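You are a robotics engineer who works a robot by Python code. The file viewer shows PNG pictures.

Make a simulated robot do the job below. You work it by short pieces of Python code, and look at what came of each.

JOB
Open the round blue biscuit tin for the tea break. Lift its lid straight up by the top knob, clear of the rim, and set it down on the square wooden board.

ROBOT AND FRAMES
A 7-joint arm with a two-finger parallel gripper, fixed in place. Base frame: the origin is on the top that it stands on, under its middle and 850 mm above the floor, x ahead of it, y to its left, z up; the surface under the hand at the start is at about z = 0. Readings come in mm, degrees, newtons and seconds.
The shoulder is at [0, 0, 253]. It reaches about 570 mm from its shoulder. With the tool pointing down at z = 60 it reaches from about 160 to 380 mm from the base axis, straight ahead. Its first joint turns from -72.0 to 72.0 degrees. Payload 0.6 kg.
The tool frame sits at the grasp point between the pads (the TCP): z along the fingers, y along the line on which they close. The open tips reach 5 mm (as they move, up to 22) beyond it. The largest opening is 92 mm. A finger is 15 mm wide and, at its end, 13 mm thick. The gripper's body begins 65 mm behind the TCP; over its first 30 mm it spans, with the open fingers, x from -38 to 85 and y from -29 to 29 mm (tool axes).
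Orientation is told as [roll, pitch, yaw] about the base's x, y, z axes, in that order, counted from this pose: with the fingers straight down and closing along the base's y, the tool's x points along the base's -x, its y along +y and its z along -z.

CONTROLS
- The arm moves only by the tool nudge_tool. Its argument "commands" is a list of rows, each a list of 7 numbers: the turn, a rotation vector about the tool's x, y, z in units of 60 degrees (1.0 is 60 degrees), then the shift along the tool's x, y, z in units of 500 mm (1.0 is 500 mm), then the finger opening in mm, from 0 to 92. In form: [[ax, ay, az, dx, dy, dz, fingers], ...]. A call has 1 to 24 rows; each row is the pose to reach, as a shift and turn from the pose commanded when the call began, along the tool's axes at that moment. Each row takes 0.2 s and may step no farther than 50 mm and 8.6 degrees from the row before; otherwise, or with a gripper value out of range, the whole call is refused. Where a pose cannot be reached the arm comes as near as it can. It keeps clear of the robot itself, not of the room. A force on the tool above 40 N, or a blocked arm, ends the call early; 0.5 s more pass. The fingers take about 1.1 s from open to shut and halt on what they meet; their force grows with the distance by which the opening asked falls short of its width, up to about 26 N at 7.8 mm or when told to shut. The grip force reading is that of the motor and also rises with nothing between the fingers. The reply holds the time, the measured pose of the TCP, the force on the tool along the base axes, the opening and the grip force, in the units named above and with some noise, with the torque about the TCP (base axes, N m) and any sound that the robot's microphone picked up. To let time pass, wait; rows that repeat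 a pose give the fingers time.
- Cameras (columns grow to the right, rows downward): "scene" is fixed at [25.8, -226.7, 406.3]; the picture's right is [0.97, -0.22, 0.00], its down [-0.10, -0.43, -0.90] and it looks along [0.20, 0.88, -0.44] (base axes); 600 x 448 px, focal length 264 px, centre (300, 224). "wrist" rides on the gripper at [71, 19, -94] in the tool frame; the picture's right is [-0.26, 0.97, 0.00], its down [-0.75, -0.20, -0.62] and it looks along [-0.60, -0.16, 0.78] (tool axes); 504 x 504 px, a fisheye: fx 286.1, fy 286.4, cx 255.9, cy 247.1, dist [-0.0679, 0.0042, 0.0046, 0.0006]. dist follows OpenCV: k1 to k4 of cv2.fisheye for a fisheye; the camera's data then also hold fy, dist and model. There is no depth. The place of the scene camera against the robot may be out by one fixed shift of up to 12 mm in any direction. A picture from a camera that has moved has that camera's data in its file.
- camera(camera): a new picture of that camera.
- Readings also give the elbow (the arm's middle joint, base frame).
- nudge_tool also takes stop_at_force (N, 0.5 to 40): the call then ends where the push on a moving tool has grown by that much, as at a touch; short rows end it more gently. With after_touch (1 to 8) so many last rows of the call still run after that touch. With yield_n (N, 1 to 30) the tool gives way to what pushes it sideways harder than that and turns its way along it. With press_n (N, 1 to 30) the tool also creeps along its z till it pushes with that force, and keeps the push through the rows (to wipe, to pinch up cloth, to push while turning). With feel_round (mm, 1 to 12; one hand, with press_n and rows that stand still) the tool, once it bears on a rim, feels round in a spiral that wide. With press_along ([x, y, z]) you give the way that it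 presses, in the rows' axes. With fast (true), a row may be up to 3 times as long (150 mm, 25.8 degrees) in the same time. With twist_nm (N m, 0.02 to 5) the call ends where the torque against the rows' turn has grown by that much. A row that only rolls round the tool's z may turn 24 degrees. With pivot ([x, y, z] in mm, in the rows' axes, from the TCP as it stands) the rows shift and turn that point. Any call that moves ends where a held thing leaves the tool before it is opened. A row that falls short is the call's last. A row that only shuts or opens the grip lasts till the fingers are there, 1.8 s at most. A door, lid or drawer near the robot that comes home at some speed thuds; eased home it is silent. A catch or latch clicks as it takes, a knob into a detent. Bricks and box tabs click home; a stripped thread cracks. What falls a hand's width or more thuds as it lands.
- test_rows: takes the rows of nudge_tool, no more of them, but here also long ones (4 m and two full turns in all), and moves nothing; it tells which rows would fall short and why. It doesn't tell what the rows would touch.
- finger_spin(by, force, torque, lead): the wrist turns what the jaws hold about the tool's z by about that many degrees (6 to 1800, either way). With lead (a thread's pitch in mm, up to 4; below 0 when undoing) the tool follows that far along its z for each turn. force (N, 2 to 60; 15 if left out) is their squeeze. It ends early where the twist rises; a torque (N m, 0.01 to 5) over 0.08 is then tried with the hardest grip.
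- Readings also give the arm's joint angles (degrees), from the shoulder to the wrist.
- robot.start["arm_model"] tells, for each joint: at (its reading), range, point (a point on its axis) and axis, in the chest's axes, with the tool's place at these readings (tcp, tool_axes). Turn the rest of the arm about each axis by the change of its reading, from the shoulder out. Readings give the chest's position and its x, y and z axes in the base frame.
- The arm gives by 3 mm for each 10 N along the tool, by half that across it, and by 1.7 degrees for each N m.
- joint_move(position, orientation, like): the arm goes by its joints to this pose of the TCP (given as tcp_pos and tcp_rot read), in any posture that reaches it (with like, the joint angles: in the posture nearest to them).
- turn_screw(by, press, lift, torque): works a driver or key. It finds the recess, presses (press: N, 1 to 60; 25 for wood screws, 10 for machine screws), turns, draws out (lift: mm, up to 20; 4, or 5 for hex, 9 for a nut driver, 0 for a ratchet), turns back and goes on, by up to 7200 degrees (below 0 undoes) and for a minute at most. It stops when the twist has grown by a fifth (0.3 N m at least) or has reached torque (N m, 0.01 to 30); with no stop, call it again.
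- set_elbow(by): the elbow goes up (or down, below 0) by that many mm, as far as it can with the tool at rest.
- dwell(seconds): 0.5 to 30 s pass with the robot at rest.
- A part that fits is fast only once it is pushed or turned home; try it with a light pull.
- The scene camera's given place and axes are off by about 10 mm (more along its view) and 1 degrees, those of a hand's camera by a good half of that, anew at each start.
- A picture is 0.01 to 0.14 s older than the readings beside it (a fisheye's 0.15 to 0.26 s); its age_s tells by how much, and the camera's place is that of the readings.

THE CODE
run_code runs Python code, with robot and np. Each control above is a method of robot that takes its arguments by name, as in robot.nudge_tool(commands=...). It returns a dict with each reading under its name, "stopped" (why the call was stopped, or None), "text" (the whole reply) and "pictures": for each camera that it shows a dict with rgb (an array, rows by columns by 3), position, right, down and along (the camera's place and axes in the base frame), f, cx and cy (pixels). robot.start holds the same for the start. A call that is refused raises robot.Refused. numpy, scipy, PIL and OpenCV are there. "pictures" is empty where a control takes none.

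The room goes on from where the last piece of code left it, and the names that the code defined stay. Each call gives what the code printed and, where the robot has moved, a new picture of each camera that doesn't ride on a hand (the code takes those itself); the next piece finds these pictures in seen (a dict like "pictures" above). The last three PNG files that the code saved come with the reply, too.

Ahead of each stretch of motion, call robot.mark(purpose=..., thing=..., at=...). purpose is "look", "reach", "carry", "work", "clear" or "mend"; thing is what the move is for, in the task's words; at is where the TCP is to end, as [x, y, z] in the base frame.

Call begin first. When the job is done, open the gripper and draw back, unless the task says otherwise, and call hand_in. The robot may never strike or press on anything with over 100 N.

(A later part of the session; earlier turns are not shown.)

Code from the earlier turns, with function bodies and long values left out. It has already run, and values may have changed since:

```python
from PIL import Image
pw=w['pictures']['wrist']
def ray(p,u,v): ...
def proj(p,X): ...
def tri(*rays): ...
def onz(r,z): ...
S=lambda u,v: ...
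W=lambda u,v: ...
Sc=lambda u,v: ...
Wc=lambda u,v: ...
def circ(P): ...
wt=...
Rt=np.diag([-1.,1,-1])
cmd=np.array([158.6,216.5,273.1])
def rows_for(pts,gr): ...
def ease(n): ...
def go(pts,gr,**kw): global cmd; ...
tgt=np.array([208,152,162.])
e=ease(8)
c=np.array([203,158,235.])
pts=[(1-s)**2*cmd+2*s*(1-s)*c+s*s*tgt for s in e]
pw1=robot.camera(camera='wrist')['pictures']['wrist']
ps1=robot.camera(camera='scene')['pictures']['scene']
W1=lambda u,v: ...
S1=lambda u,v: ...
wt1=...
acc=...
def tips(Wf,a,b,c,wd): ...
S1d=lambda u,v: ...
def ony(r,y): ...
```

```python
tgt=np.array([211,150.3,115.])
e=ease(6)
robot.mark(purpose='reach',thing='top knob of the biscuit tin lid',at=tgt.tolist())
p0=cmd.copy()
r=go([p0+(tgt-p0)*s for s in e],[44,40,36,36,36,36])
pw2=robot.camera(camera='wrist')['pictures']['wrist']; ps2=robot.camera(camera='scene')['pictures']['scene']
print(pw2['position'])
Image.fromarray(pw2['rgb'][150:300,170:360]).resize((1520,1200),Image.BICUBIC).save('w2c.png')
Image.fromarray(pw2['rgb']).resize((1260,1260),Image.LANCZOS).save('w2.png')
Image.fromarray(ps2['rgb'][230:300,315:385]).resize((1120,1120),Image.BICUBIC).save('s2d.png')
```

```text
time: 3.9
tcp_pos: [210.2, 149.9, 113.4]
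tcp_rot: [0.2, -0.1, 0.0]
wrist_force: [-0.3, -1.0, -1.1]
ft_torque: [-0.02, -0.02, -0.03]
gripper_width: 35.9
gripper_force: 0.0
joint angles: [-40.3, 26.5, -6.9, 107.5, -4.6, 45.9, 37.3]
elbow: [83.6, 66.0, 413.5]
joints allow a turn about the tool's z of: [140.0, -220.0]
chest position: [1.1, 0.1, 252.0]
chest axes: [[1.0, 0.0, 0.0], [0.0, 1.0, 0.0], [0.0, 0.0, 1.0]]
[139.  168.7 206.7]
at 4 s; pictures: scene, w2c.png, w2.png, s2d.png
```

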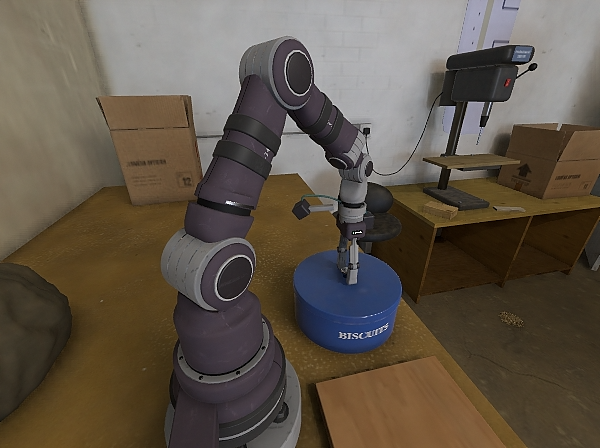

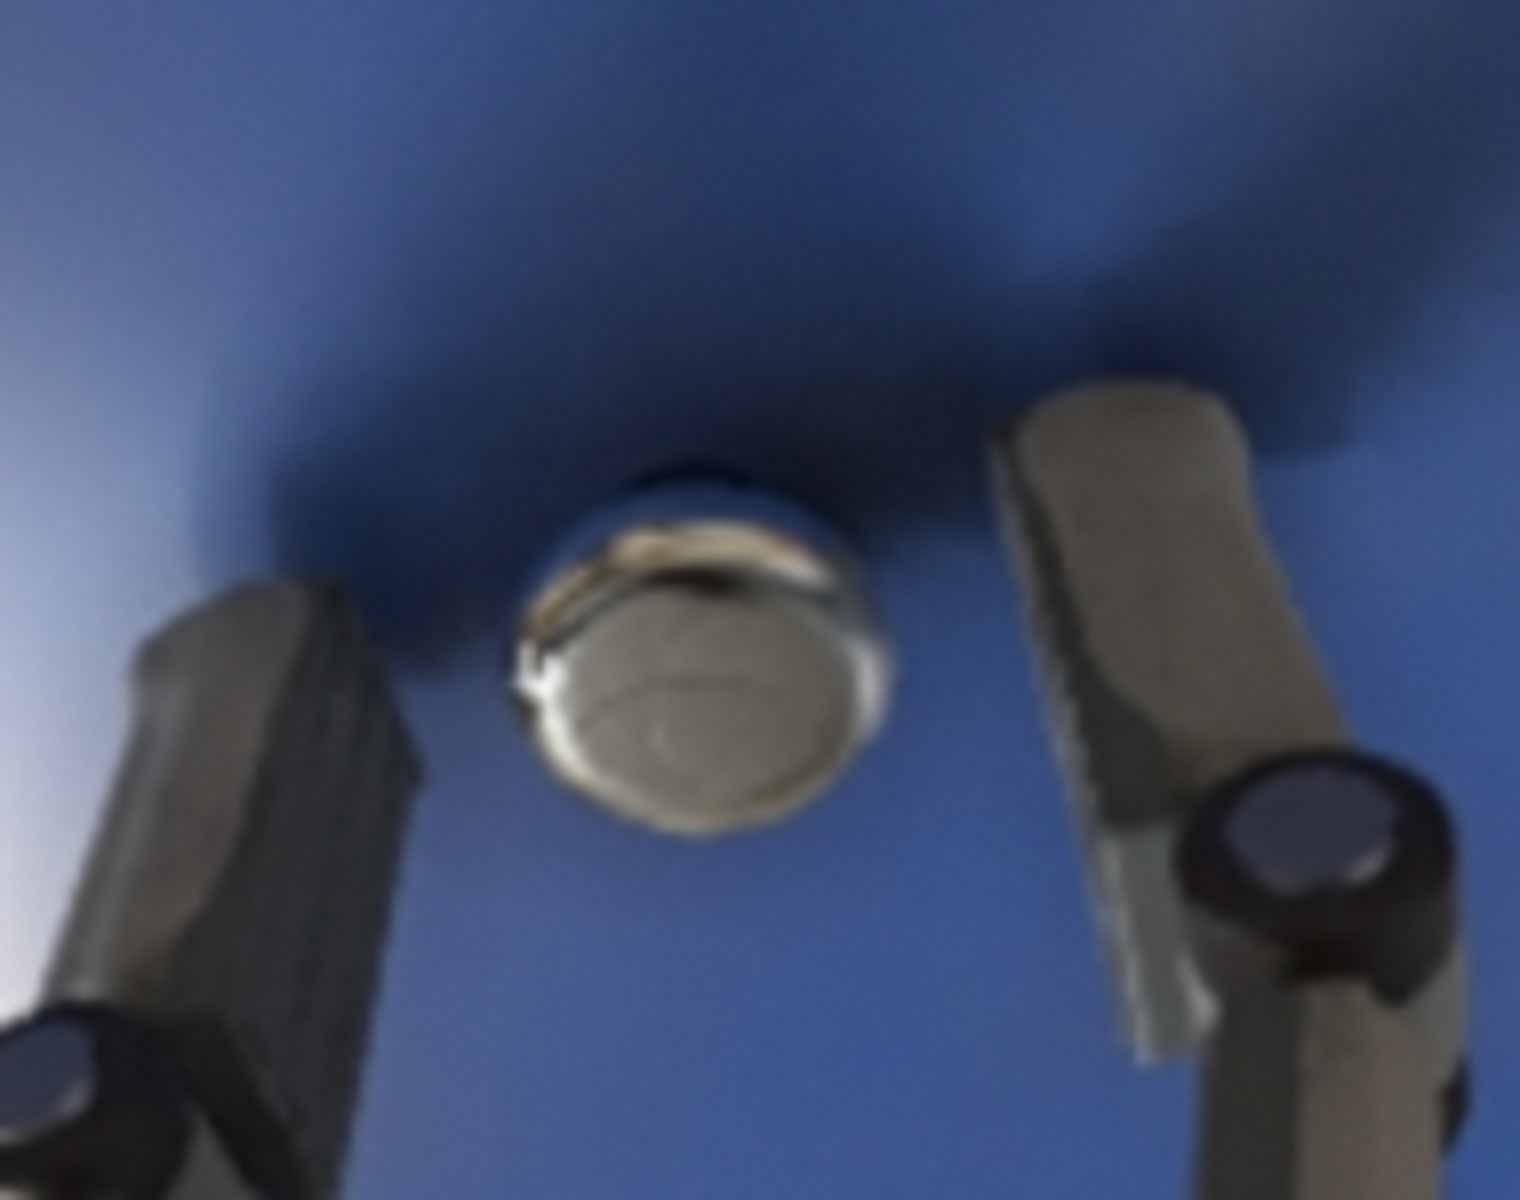

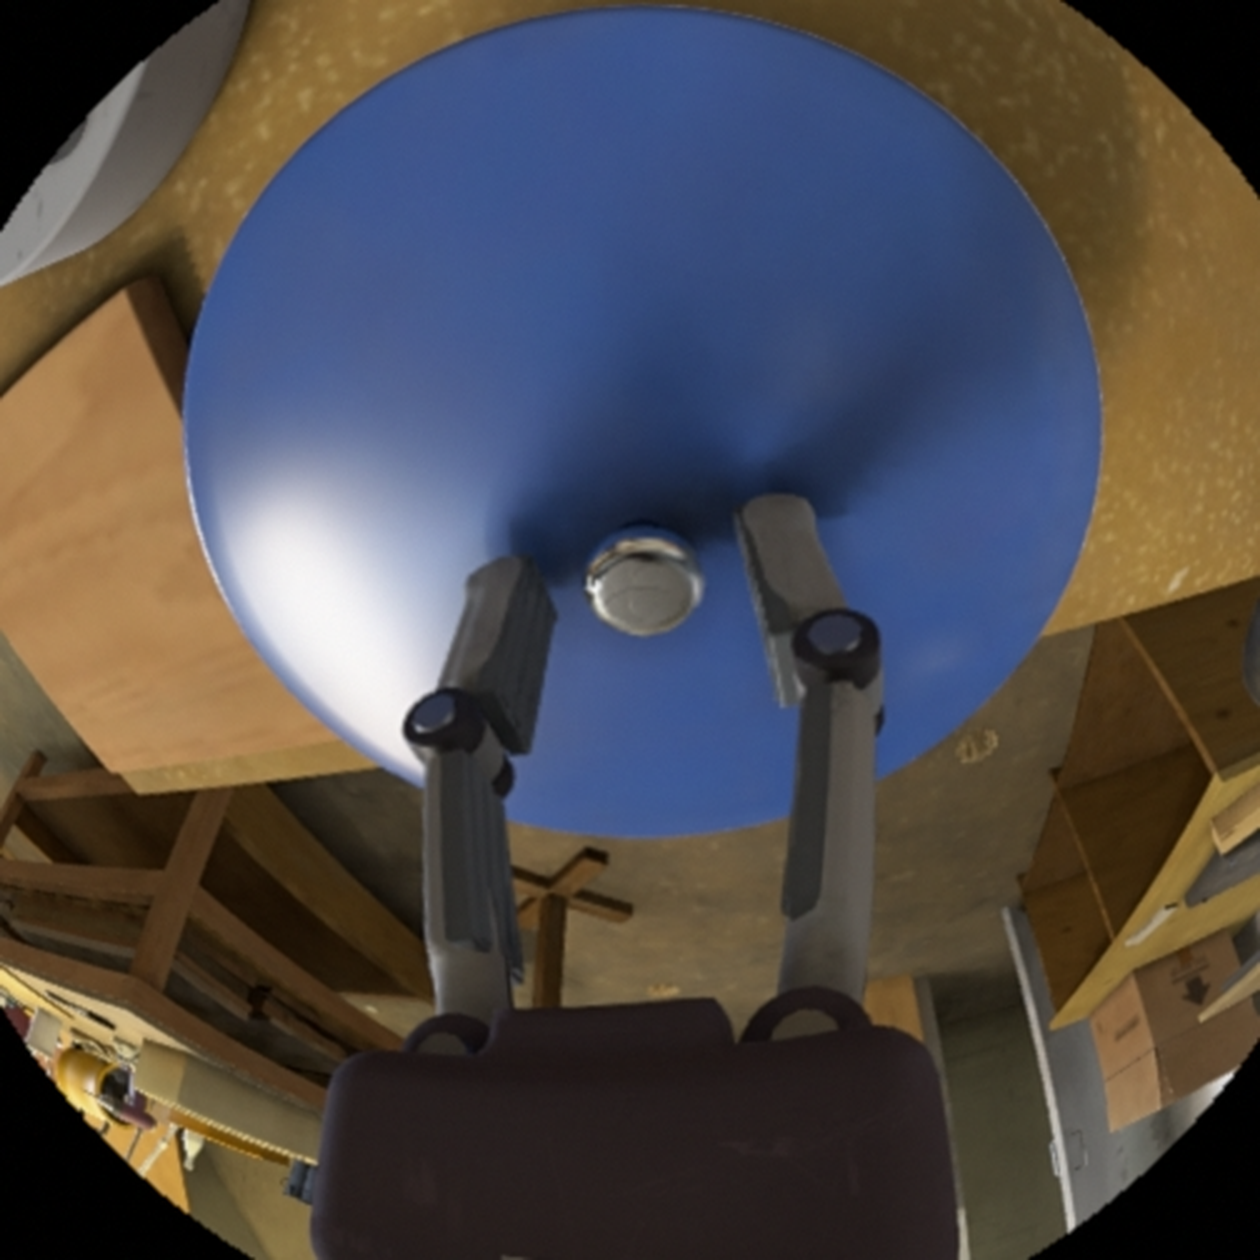

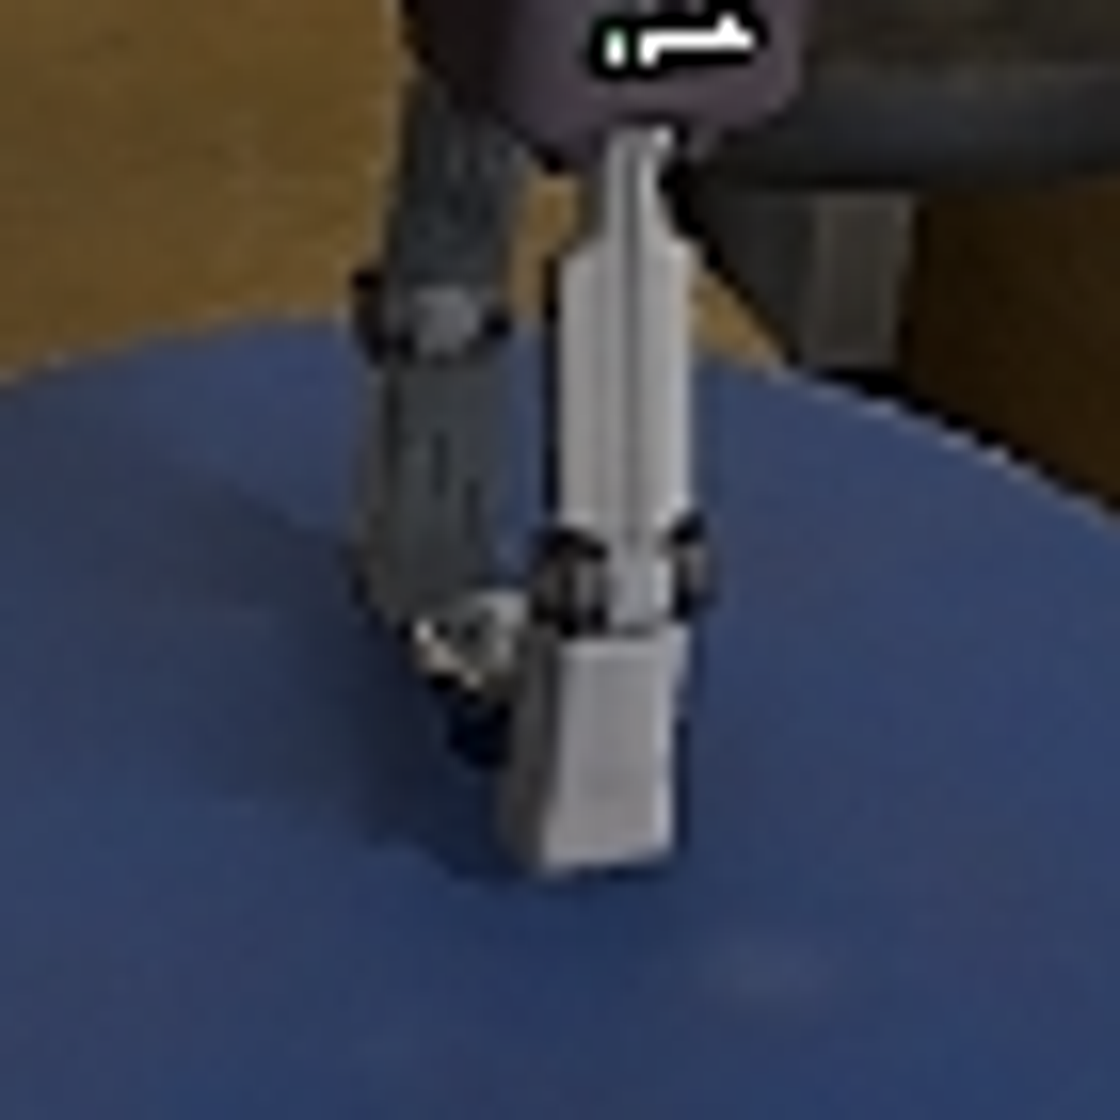

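```python
W1c=lambda u,v: ray(pw1,170+(u+.5)/8-.5,150+(v+.5)/8-.5)
W2c=lambda u,v: ray(pw2,170+(u+.5)/8-.5,150+(v+.5)/8-.5)
W2=lambda u,v: ray(pw2,(u+.5)/2.5-.5,(v+.5)/2.5-.5)
print('knob mid',tri(W1c(675,328),W2c(700,658)),'top',tri(W1c(675,348),W2c(703,700)))
for z in (100,102,104): print(z,onz(W2c(338,574),z),onz(W2c(985,432),z),onz(W2c(425,772),z))
wt2=[(184,430),(215,280),(320,130),(480,36),(650,7),(820,37),(960,120),(1065,260),(1103,430),(1060,610),(900,768),(650,838),(520,823),(350,745),(230,610)]
for z in (86,88,90,92,95): print(z,circ([onz(W1(*q),z) for q in wt1]),circ([onz(W2(*q),z) for q in wt2]))
print('c1',tri(W(254,349),W1(199,268),W2(126,290)),'c3',tri(W(197,672),W1(146,719),W2(110,771)))
print('c1 bottom',tri(W1(219,256),W2(158,277)))
```

```text
knob mid (array([214.82, 148.63,  97.31]), [np.float64(0.5188443906386553), np.float64(0.5188443906386973)]) top (array([213.43, 149.09, 103.41]), [np.float64(0.5704347585594169), np.float64(0.5704347585593416)])
100 [201.97 131.48 100.  ] [202.49 168.39 100.  ] [216.76 131.6  100.  ]
102 [200.79 132.17 102.  ] [201.3 168.4 102. ] [215.31 132.3  102.  ]
104 [199.61 132.87 104.  ] [200.11 168.4  104.  ] [213.85 132.99 104.  ]
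86 (array([213.6 , 148.97]), np.float64(102.9), np.float64(0.43)) (array([213.71, 150.43]), np.float64(104.3), np.float64(0.35))
88 (array([212.68, 149.22]), np.float64(101.7), np.float64(0.43)) (array([212.47, 150.74]), np.float64(102.6), np.float64(0.34))
90 (array([211.77, 149.47]), np.float64(100.5), np.float64(0.42)) (array([211.23, 151.04]), np.float64(100.8), np.float64(0.33))
92 (array([210.85, 149.72]), np.float64(99.3), np.float64(0.42)) (array([210.  , 151.34]), np.float64(99.1), np.float64(0.33))
95 (array([209.48, 150.09]), np.float64(97.5), np.float64(0.41)) (array([208.14, 151.8 ]), np.float64(96.5), np.float64(0.32))
c1 (array([112.56,   8.96,  23.39]), [np.float64(0.7149302142891644), np.float64(0.5496980923750482), np.float64(1.253561662392544)]) c3 (array([ 310.62, -189.46,   23.73]), [np.float64(1.3139994048301953), np.float64(0.7256780841869217), np.float64(2.0291344277953254)])
c1 bottom (array([108.94, -10.3 , -21.39]), [np.float64(0.2596005976328156), np.float64(0.2596005976328346)])
at 4 s; pictures: none, as the robot has not moved
```

```python
aw=np.mean([robot.camera(camera='wrist')['pictures']['wrist']['rgb'].astype(float) for i in range(8)],0)
a2=np.mean([robot.camera(camera='scene')['pictures']['scene']['rgb'].astype(float) for i in range(8)],0)
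g=lambda a,k:(np.clip(a/255*k,0,1)**.8*255).astype(np.uint8)
Image.fromarray(g(aw[150:300,170:360],2)).resize((1520,1200),Image.BICUBIC).save('w2e.png')
Image.fromarray(g(a2[230:300,315:385],2)).resize((1120,1120),Image.BICUBIC).save('s2e.png')
Image.fromarray(g(acc[230:300,315:385].astype(float),2)).resize((1120,1120),Image.BICUBIC).save('s1e.png')
for zl in (93,96,99):
    print(zl,'knob shadow',onz(W1c(795,135),zl),'left finger shadow far edge',onz(W2c(450,665),zl),'outer',onz(W2c(270,480),zl),'right far edge',onz(W2c(1300,450),zl))
```

```text
93 knob shadow [203.   160.79  93.  ] left finger shadow far edge [214.33 133.42  93.  ] outer [198.73 127.4   93.  ] right far edge [212.34 186.58  93.  ]
96 knob shadow [201.76 160.96  96.  ] left finger shadow far edge [212.34 134.35  96.  ] outer [197.15 128.49  96.  ] right far edge [210.4 186.1  96. ]
99 knob shadow [200.53 161.13  99.  ] left finger shadow far edge [210.35 135.29  99.  ] outer [195.58 129.58  99.  ] right far edge [208.47 185.63  99.  ]
at 4 s; pictures: w2e.png, s2e.png, s1e.png
```

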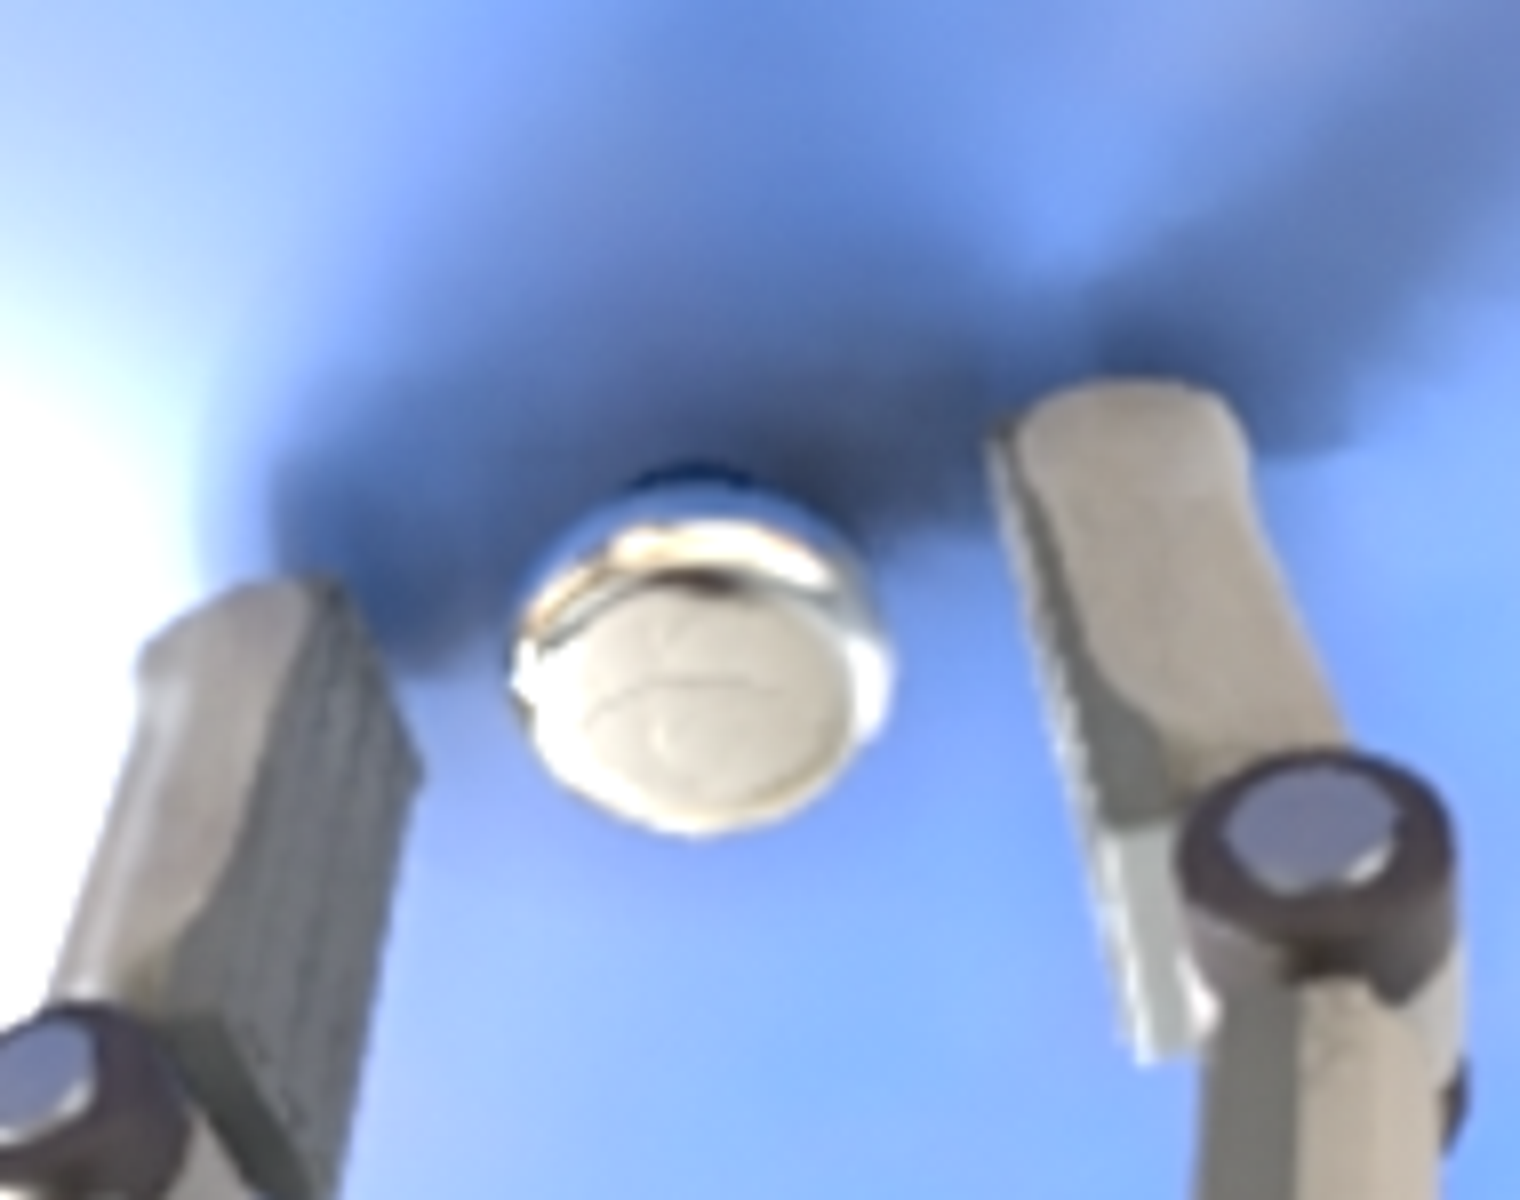

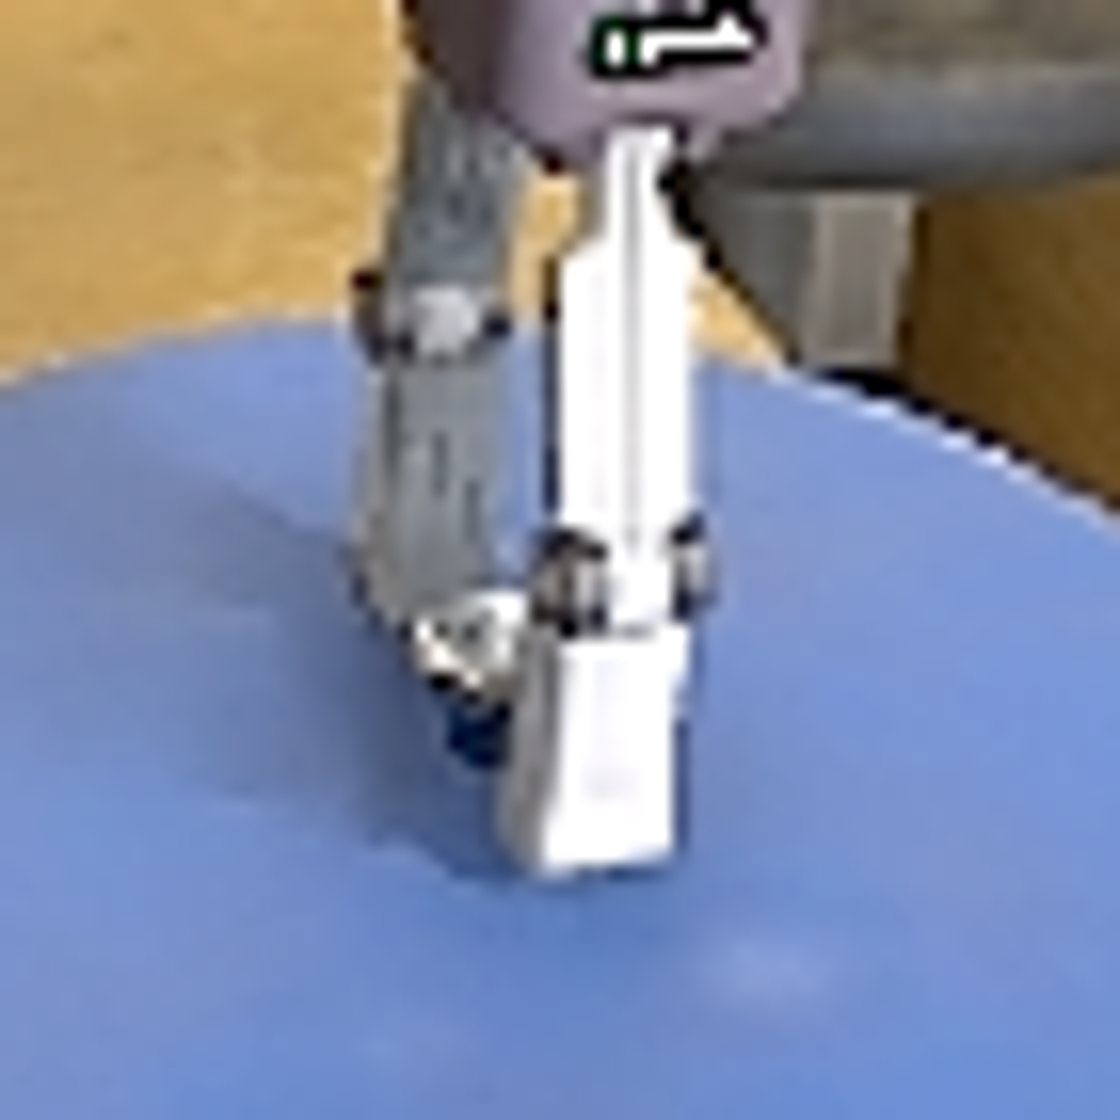

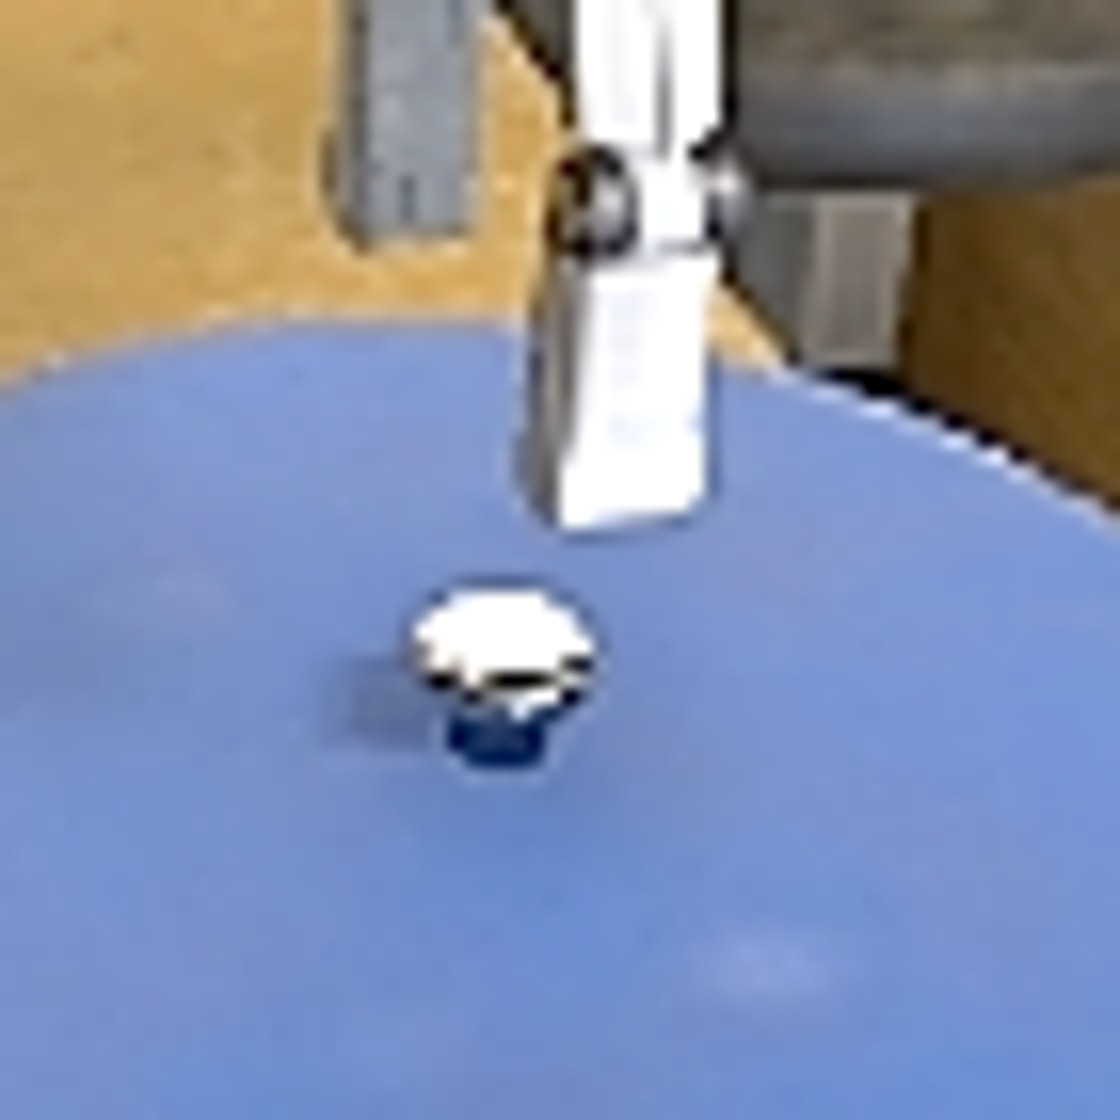

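```python
tgt=np.array([212.5,149.9,113.7])
robot.mark(purpose='reach',thing='top knob of the biscuit tin lid',at=tgt.tolist())
r=go([tgt,tgt],[29,0])
pw3=robot.camera(camera='wrist')['pictures']['wrist']; ps3=robot.camera(camera='scene')['pictures']['scene']
Image.fromarray(pw3['rgb'][150:300,170:360]).resize((1140,900),Image.BICUBIC).save('w3c.png')
Image.fromarray(ps3['rgb'][170:370,250:450]).resize((1000,1000),Image.BICUBIC).save('s3c.png')
```

```text
time: 4.7
tcp_pos: [211.6, 149.5, 113.0]
tcp_rot: [0.2, -0.1, 0.0]
wrist_force: [-0.2, -0.1, -0.4]
ft_torque: [-0.03, 0.0, 0.0]
gripper_width: 21.2
gripper_force: 26.1
joint angles: [-40.0, 26.9, -7.0, 107.1, -4.8, 45.9, 37.1]
elbow: [82.4, 68.6, 408.8]
joints allow a turn about the tool's z of: [140.0, -220.0]
chest position: [1.1, 0.1, 252.0]
chest axes: [[1.0, 0.0, 0.0], [0.0, 1.0, 0.0], [0.0, 0.0, 1.0]]
heard: pop
at 5 s; pictures: scene, w3c.png, s3c.png
```

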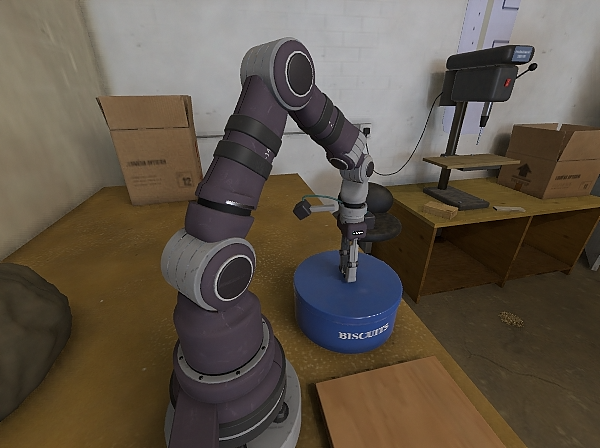

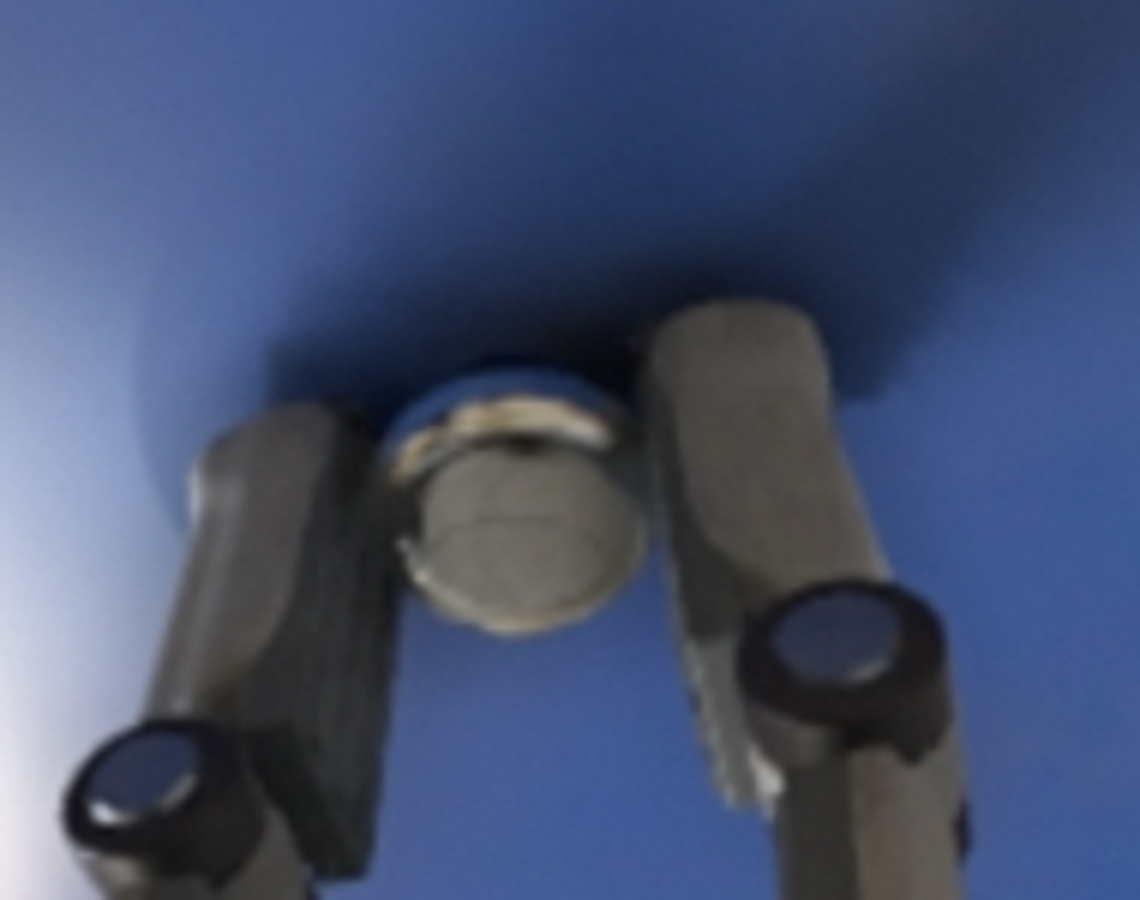

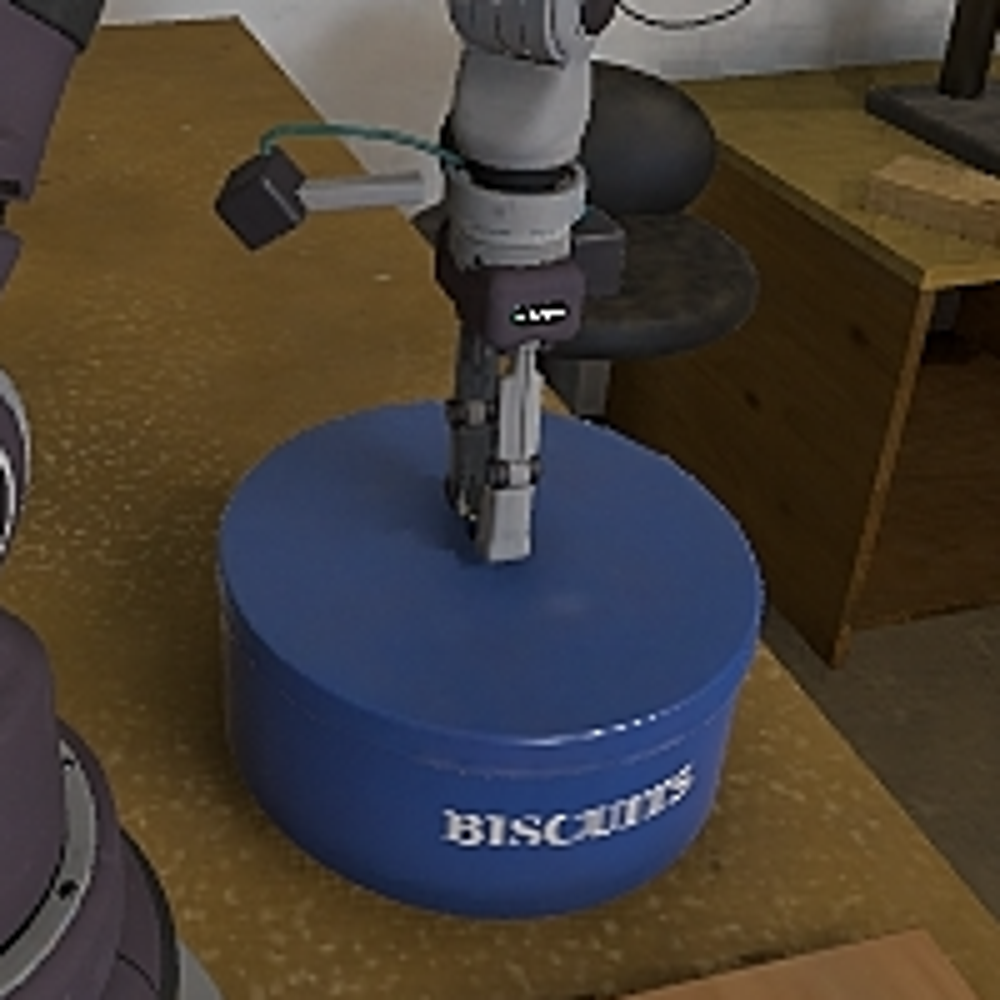

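```python
grasp=cmd.copy()
dz=[1.5,4,8,13,19,27,36,44,49,51]
robot.mark(purpose='carry',thing='lid of the biscuit tin',at=(grasp+[0,0,51]).tolist())
r=go([grasp+[0,0,d] for d in dz],[0]*len(dz))
pw4=robot.camera(camera='wrist')['pictures']['wrist']; ps4=robot.camera(camera='scene')['pictures']['scene']
Image.fromarray(pw4['rgb']).resize((1260,1260),Image.LANCZOS).save('w4.png')
Image.fromarray(ps4['rgb'][170:370,250:450]).resize((1200,1200),Image.BICUBIC).save('s4c.png')
```

```text
time: 7.2
tcp_pos: [210.0, 148.6, 164.2]
tcp_rot: [0.2, -0.1, 0.0]
wrist_force: [-0.2, 0.1, -1.1]
ft_torque: [0.02, -0.02, 0.02]
gripper_width: 21.2
gripper_force: 25.4
joint angles: [-40.0, 19.0, -6.8, 101.8, -4.5, 59.1, 37.4]
elbow: [64.4, 50.6, 422.8]
joints allow a turn about the tool's z of: [140.0, -230.0]
chest position: [1.1, 0.1, 252.0]
chest axes: [[1.0, 0.0, 0.0], [0.0, 1.0, 0.0], [0.0, 0.0, 1.0]]
at 7 s; pictures: scene, w4.png, s4c.png
```

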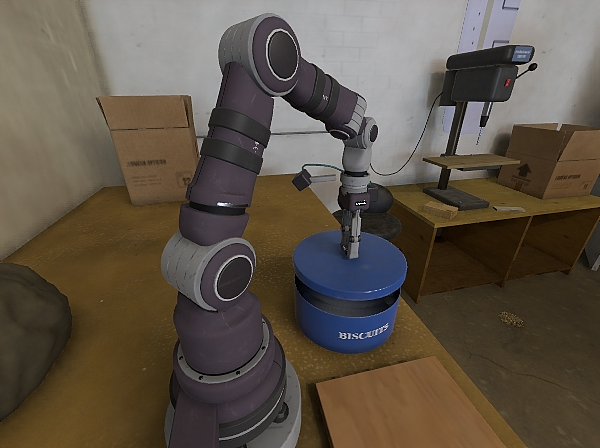

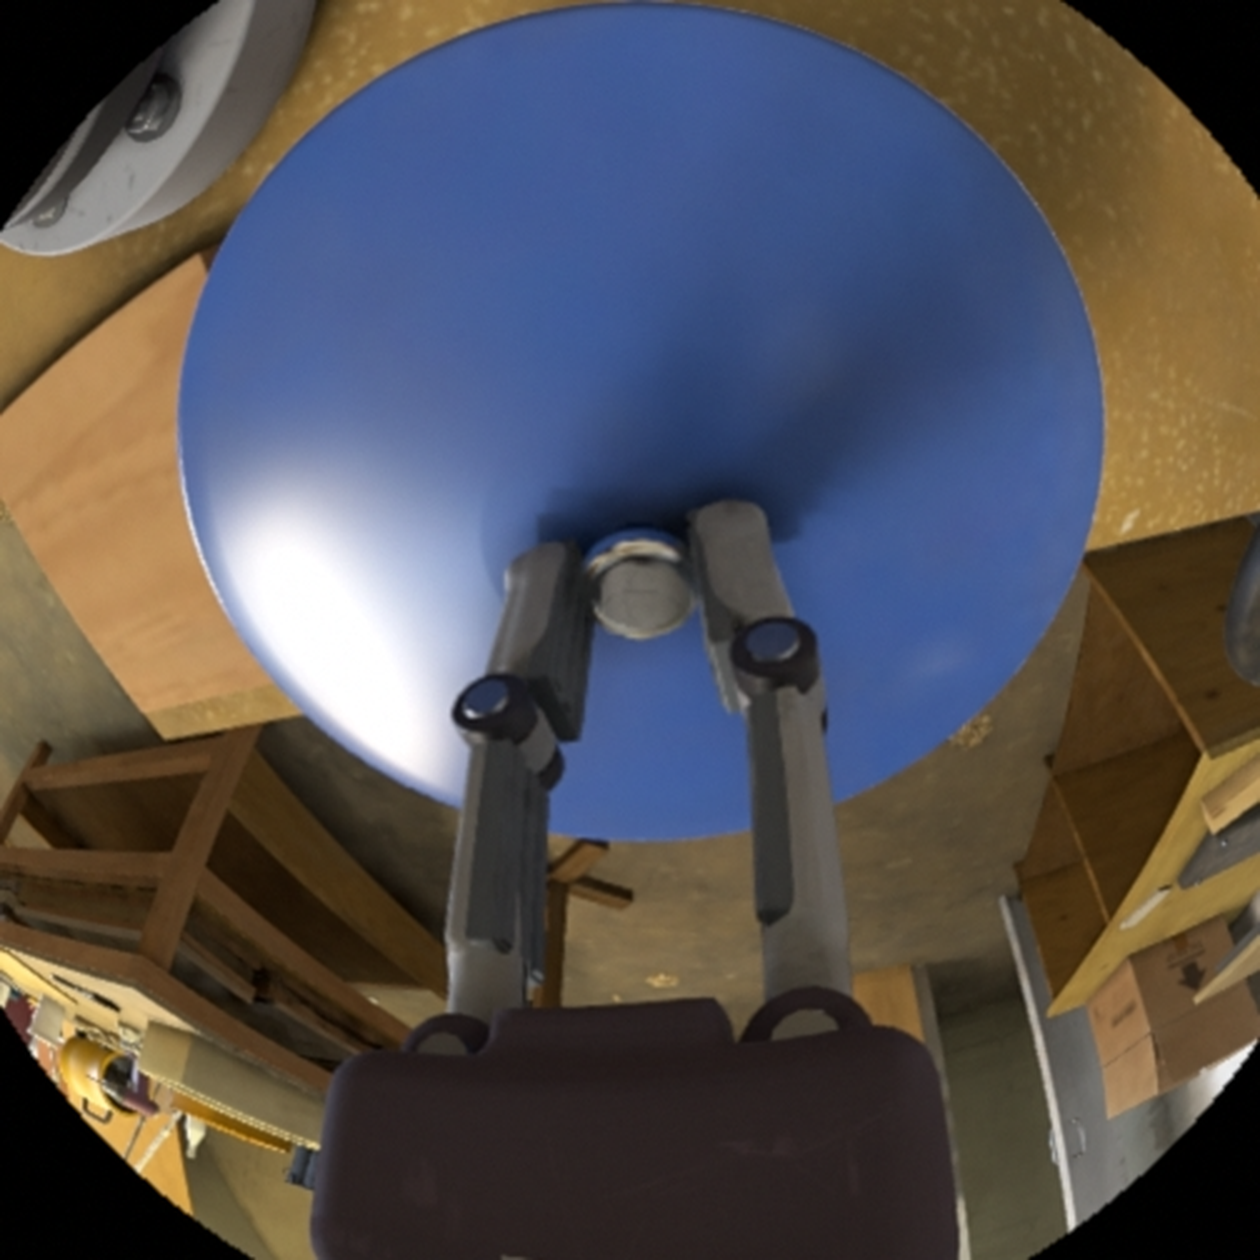

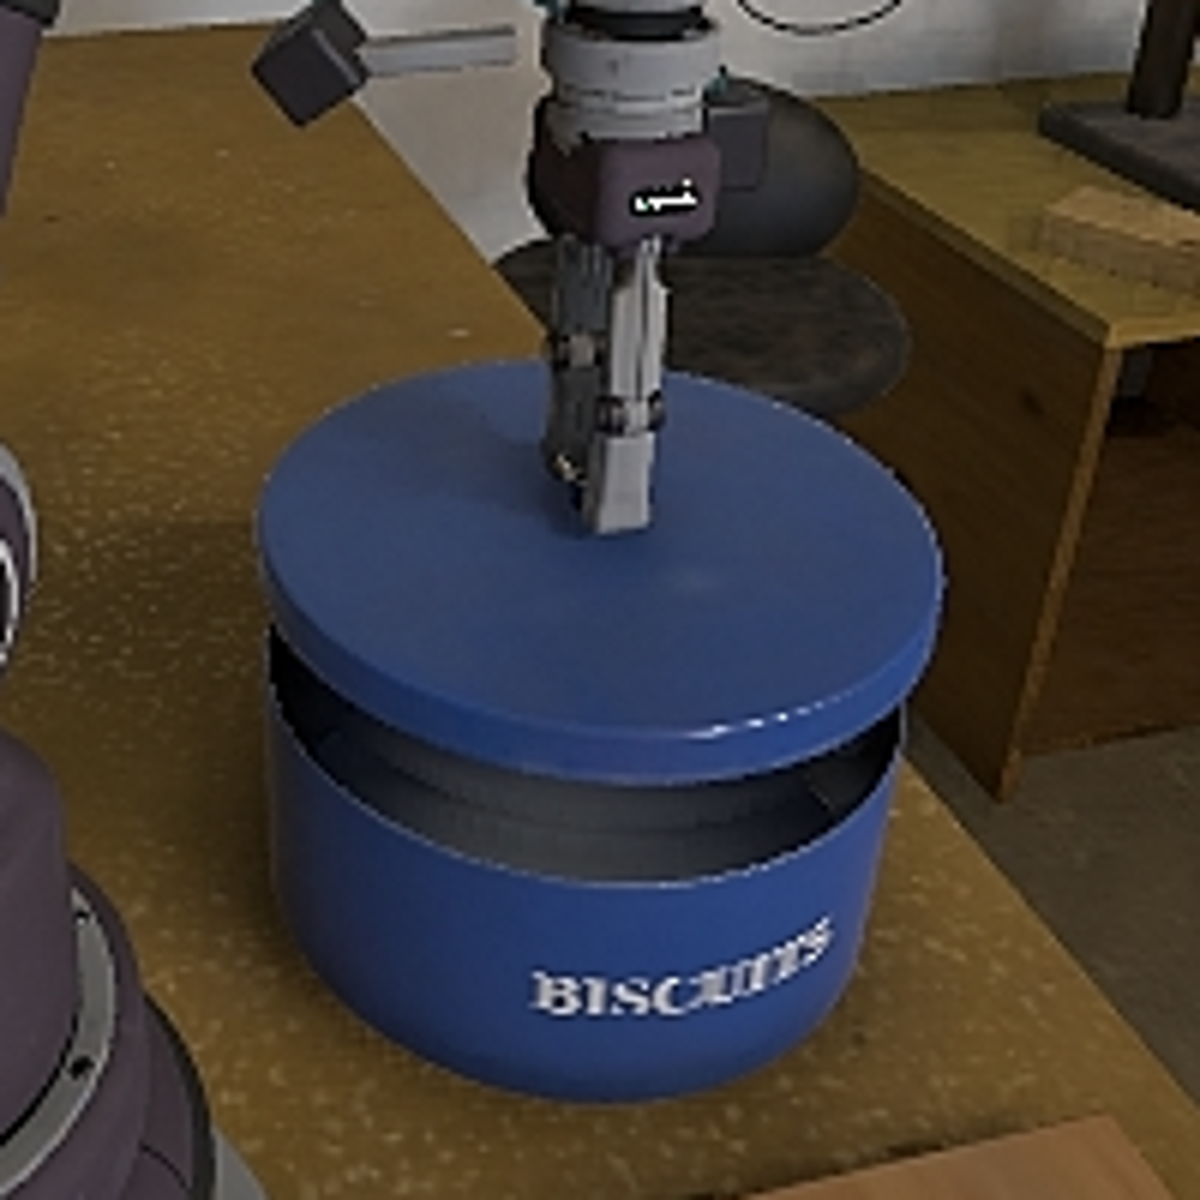

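```python
W4=lambda u,v: ray(pw4,(u+.5)/2.5-.5,(v+.5)/2.5-.5)
S4=lambda u,v: ray(ps4,250+(u+.5)/6-.5,170+(v+.5)/6-.5)
print(tri(W(254,349),W1(199,268),W2(126,290),W4(200,255)))
print(tri(W(197,672),W1(146,719),W2(110,771),W4(142,713)))
for z in (16,20,24):
    c=onz(W2(126,290),z);o,d=W2(158,277);t=np.linalg.norm(c[:2]-o[:2])/np.linalg.norm(d[:2]);
    c1=onz(W1(199,268),z);o1,d1=W1(219,256);t1=np.linalg.norm(c1[:2]-o1[:2])/np.linalg.norm(d1[:2])
    print(z,'bottom',o+d*t,o1+d1*t1)
    print('  centres',np.mean([onz(W(*q),z) for q in [(254,349),(391,622),(197,672),(70,466)]],0),(c1+onz(W1(146,719),z))/2,(c+onz(W2(110,771),z))/2,(onz(W4(200,255),z)+onz(W4(142,713),z))/2)
wt4=[(178,430),(215,268),(320,123),(480,30),(650,2),(820,33),(960,115),(1068,260),(1106,430),(1064,610),(900,773),(650,841),(450,803),(350,748),(226,610)]
print(pw4['position'],circ([onz(W4(*q),pw4['position'][2]-114.5) for q in wt4]))
print('skirt',ony(S4(660,737),60),ony(S4(660,783),60),'rim',ony(S4(650,885),62))
print(robot.test_rows(commands=rows_for([[216,80,165],[218,0,165],[215,-70,160],[215,-93,110],[215,-93,50]],[0]*5))['text'])
```

```text
(array([112.15,   9.95,  25.2 ]), [np.float64(0.871700228366474), np.float64(0.9228122238912264), np.float64(1.3615324059662248), np.float64(1.7004897613886816)])
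(array([ 309.79, -189.03,   24.89]), [np.float64(1.8492230196175727), np.float64(1.2915380326239325), np.float64(1.8348389906210592), np.float64(2.478164707223083)])
16 bottom [111.52   3.63  -3.55] [110.77   3.46  -0.39]
  centres [215.59 -97.62  16.  ] [214.71 -99.19  16.  ] [ 213.12 -100.38   16.  ] [ 212.97 -102.13   16.  ]
20 bottom [112.09   7.1    0.86] [111.2    6.25   3.89]
  centres [214.11 -93.81  20.  ] [213.39 -94.68  20.  ] [211.56 -94.73  20.  ] [211.74 -97.64  20.  ]
24 bottom [112.67  10.56   5.27] [111.62   9.03   8.16]
  centres [212.64 -90.    24.  ] [212.08 -90.18  24.  ] [210.01 -89.09  24.  ] [210.51 -93.16  24.  ]
[138.5 168.7 257.7] (array([209.7 , 151.02]), np.float64(100.2), np.float64(0.41))
skirt [183.64  60.   138.28] [185.26  60.   122.96] rim [187.25  62.    85.43]
every row is in reach
at 7 s; pictures: scene
```

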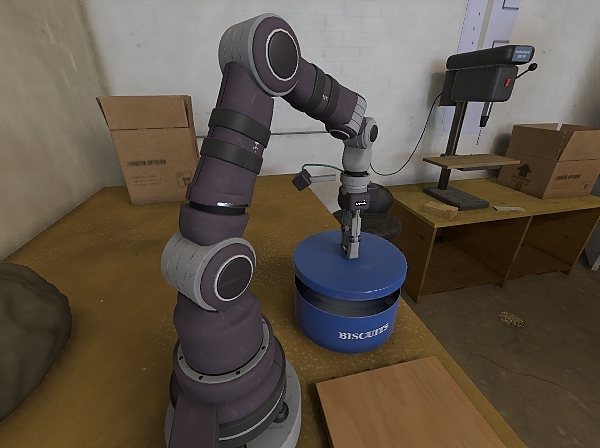

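```python
p0=cmd.copy(); end=np.array([213.5,-91,75.])
a=np.array([215,-35,p0[2]]); b=np.array([213.5,-91,p0[2]]); c=np.array([213.5,-91,112.])
P=[p0+(a-p0)*s+np.array([6*np.sin(np.pi*s),0,0]) for s in np.linspace(0,1,100)]+[(1-s)**2*a+2*s*(1-s)*b+s*s*c for s in np.linspace(0,1,60)[1:]]+[c+(end-c)*s for s in np.linspace(0,1,30)[1:]]
P=np.array(P);L=np.r_[0,np.cumsum(np.linalg.norm(np.diff(P,axis=0),axis=1))]
pts=np.array([[np.interp(s*L[-1],L,P[:,k]) for k in range(3)] for s in ease(18)])
print(pts)
robot.mark(purpose='carry',thing='lid of the biscuit tin, to the square wooden board',at=[213.5,-91,62])
r=go(pts,[0]*len(pts))
pw5=robot.camera(camera='wrist')['pictures']['wrist']; ps5=robot.camera(camera='scene')['pictures']['scene']
Image.fromarray(pw5['rgb']).resize((1260,1260),Image.LANCZOS).save('w5.png')
Image.fromarray(ps5['rgb'][228:448,270:570]).resize((1500,1100),Image.BICUBIC).save('s5c.png')
```

```text
[[212.82 147.15 164.7 ]
 [213.72 139.32 164.7 ]
 [215.08 127.03 164.7 ]
 [216.72 110.92 164.7 ]
 [218.31  91.6  164.7 ]
 [219.46  69.69 164.7 ]
 [219.79  45.83 164.7 ]
 [219.11  20.7  164.7 ]
 [217.52  -5.03 164.7 ]
 [215.38 -30.73 164.7 ]
 [214.45 -55.67 162.47]
 [213.88 -76.72 151.78]
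 [213.58 -88.08 133.31]
 [213.5  -90.97 114.2 ]
 [213.5  -91.    98.01]
 [213.5  -91.    85.65]
 [213.5  -91.    77.77]
 [213.5  -91.    75.  ]]
time: 11.2
tcp_pos: [212.7, -91.3, 73.9]
tcp_rot: [0.2, -0.1, 0.0]
wrist_force: [-0.4, -0.3, -1.8]
ft_torque: [0.03, 0.01, 0.01]
gripper_width: 21.2
gripper_force: 26.0
joint angles: [-2.0, 33.8, -35.3, 118.8, -22.1, 30.7, -16.8]
elbow: [119.5, -8.3, 402.2]
joints allow a turn about the tool's z of: [190.0, -160.0]
chest position: [1.1, 0.1, 252.0]
chest axes: [[1.0, 0.0, 0.0], [0.0, 1.0, 0.0], [0.0, 0.0, 1.0]]
at 11 s; pictures: scene, w5.png, s5c.png
```

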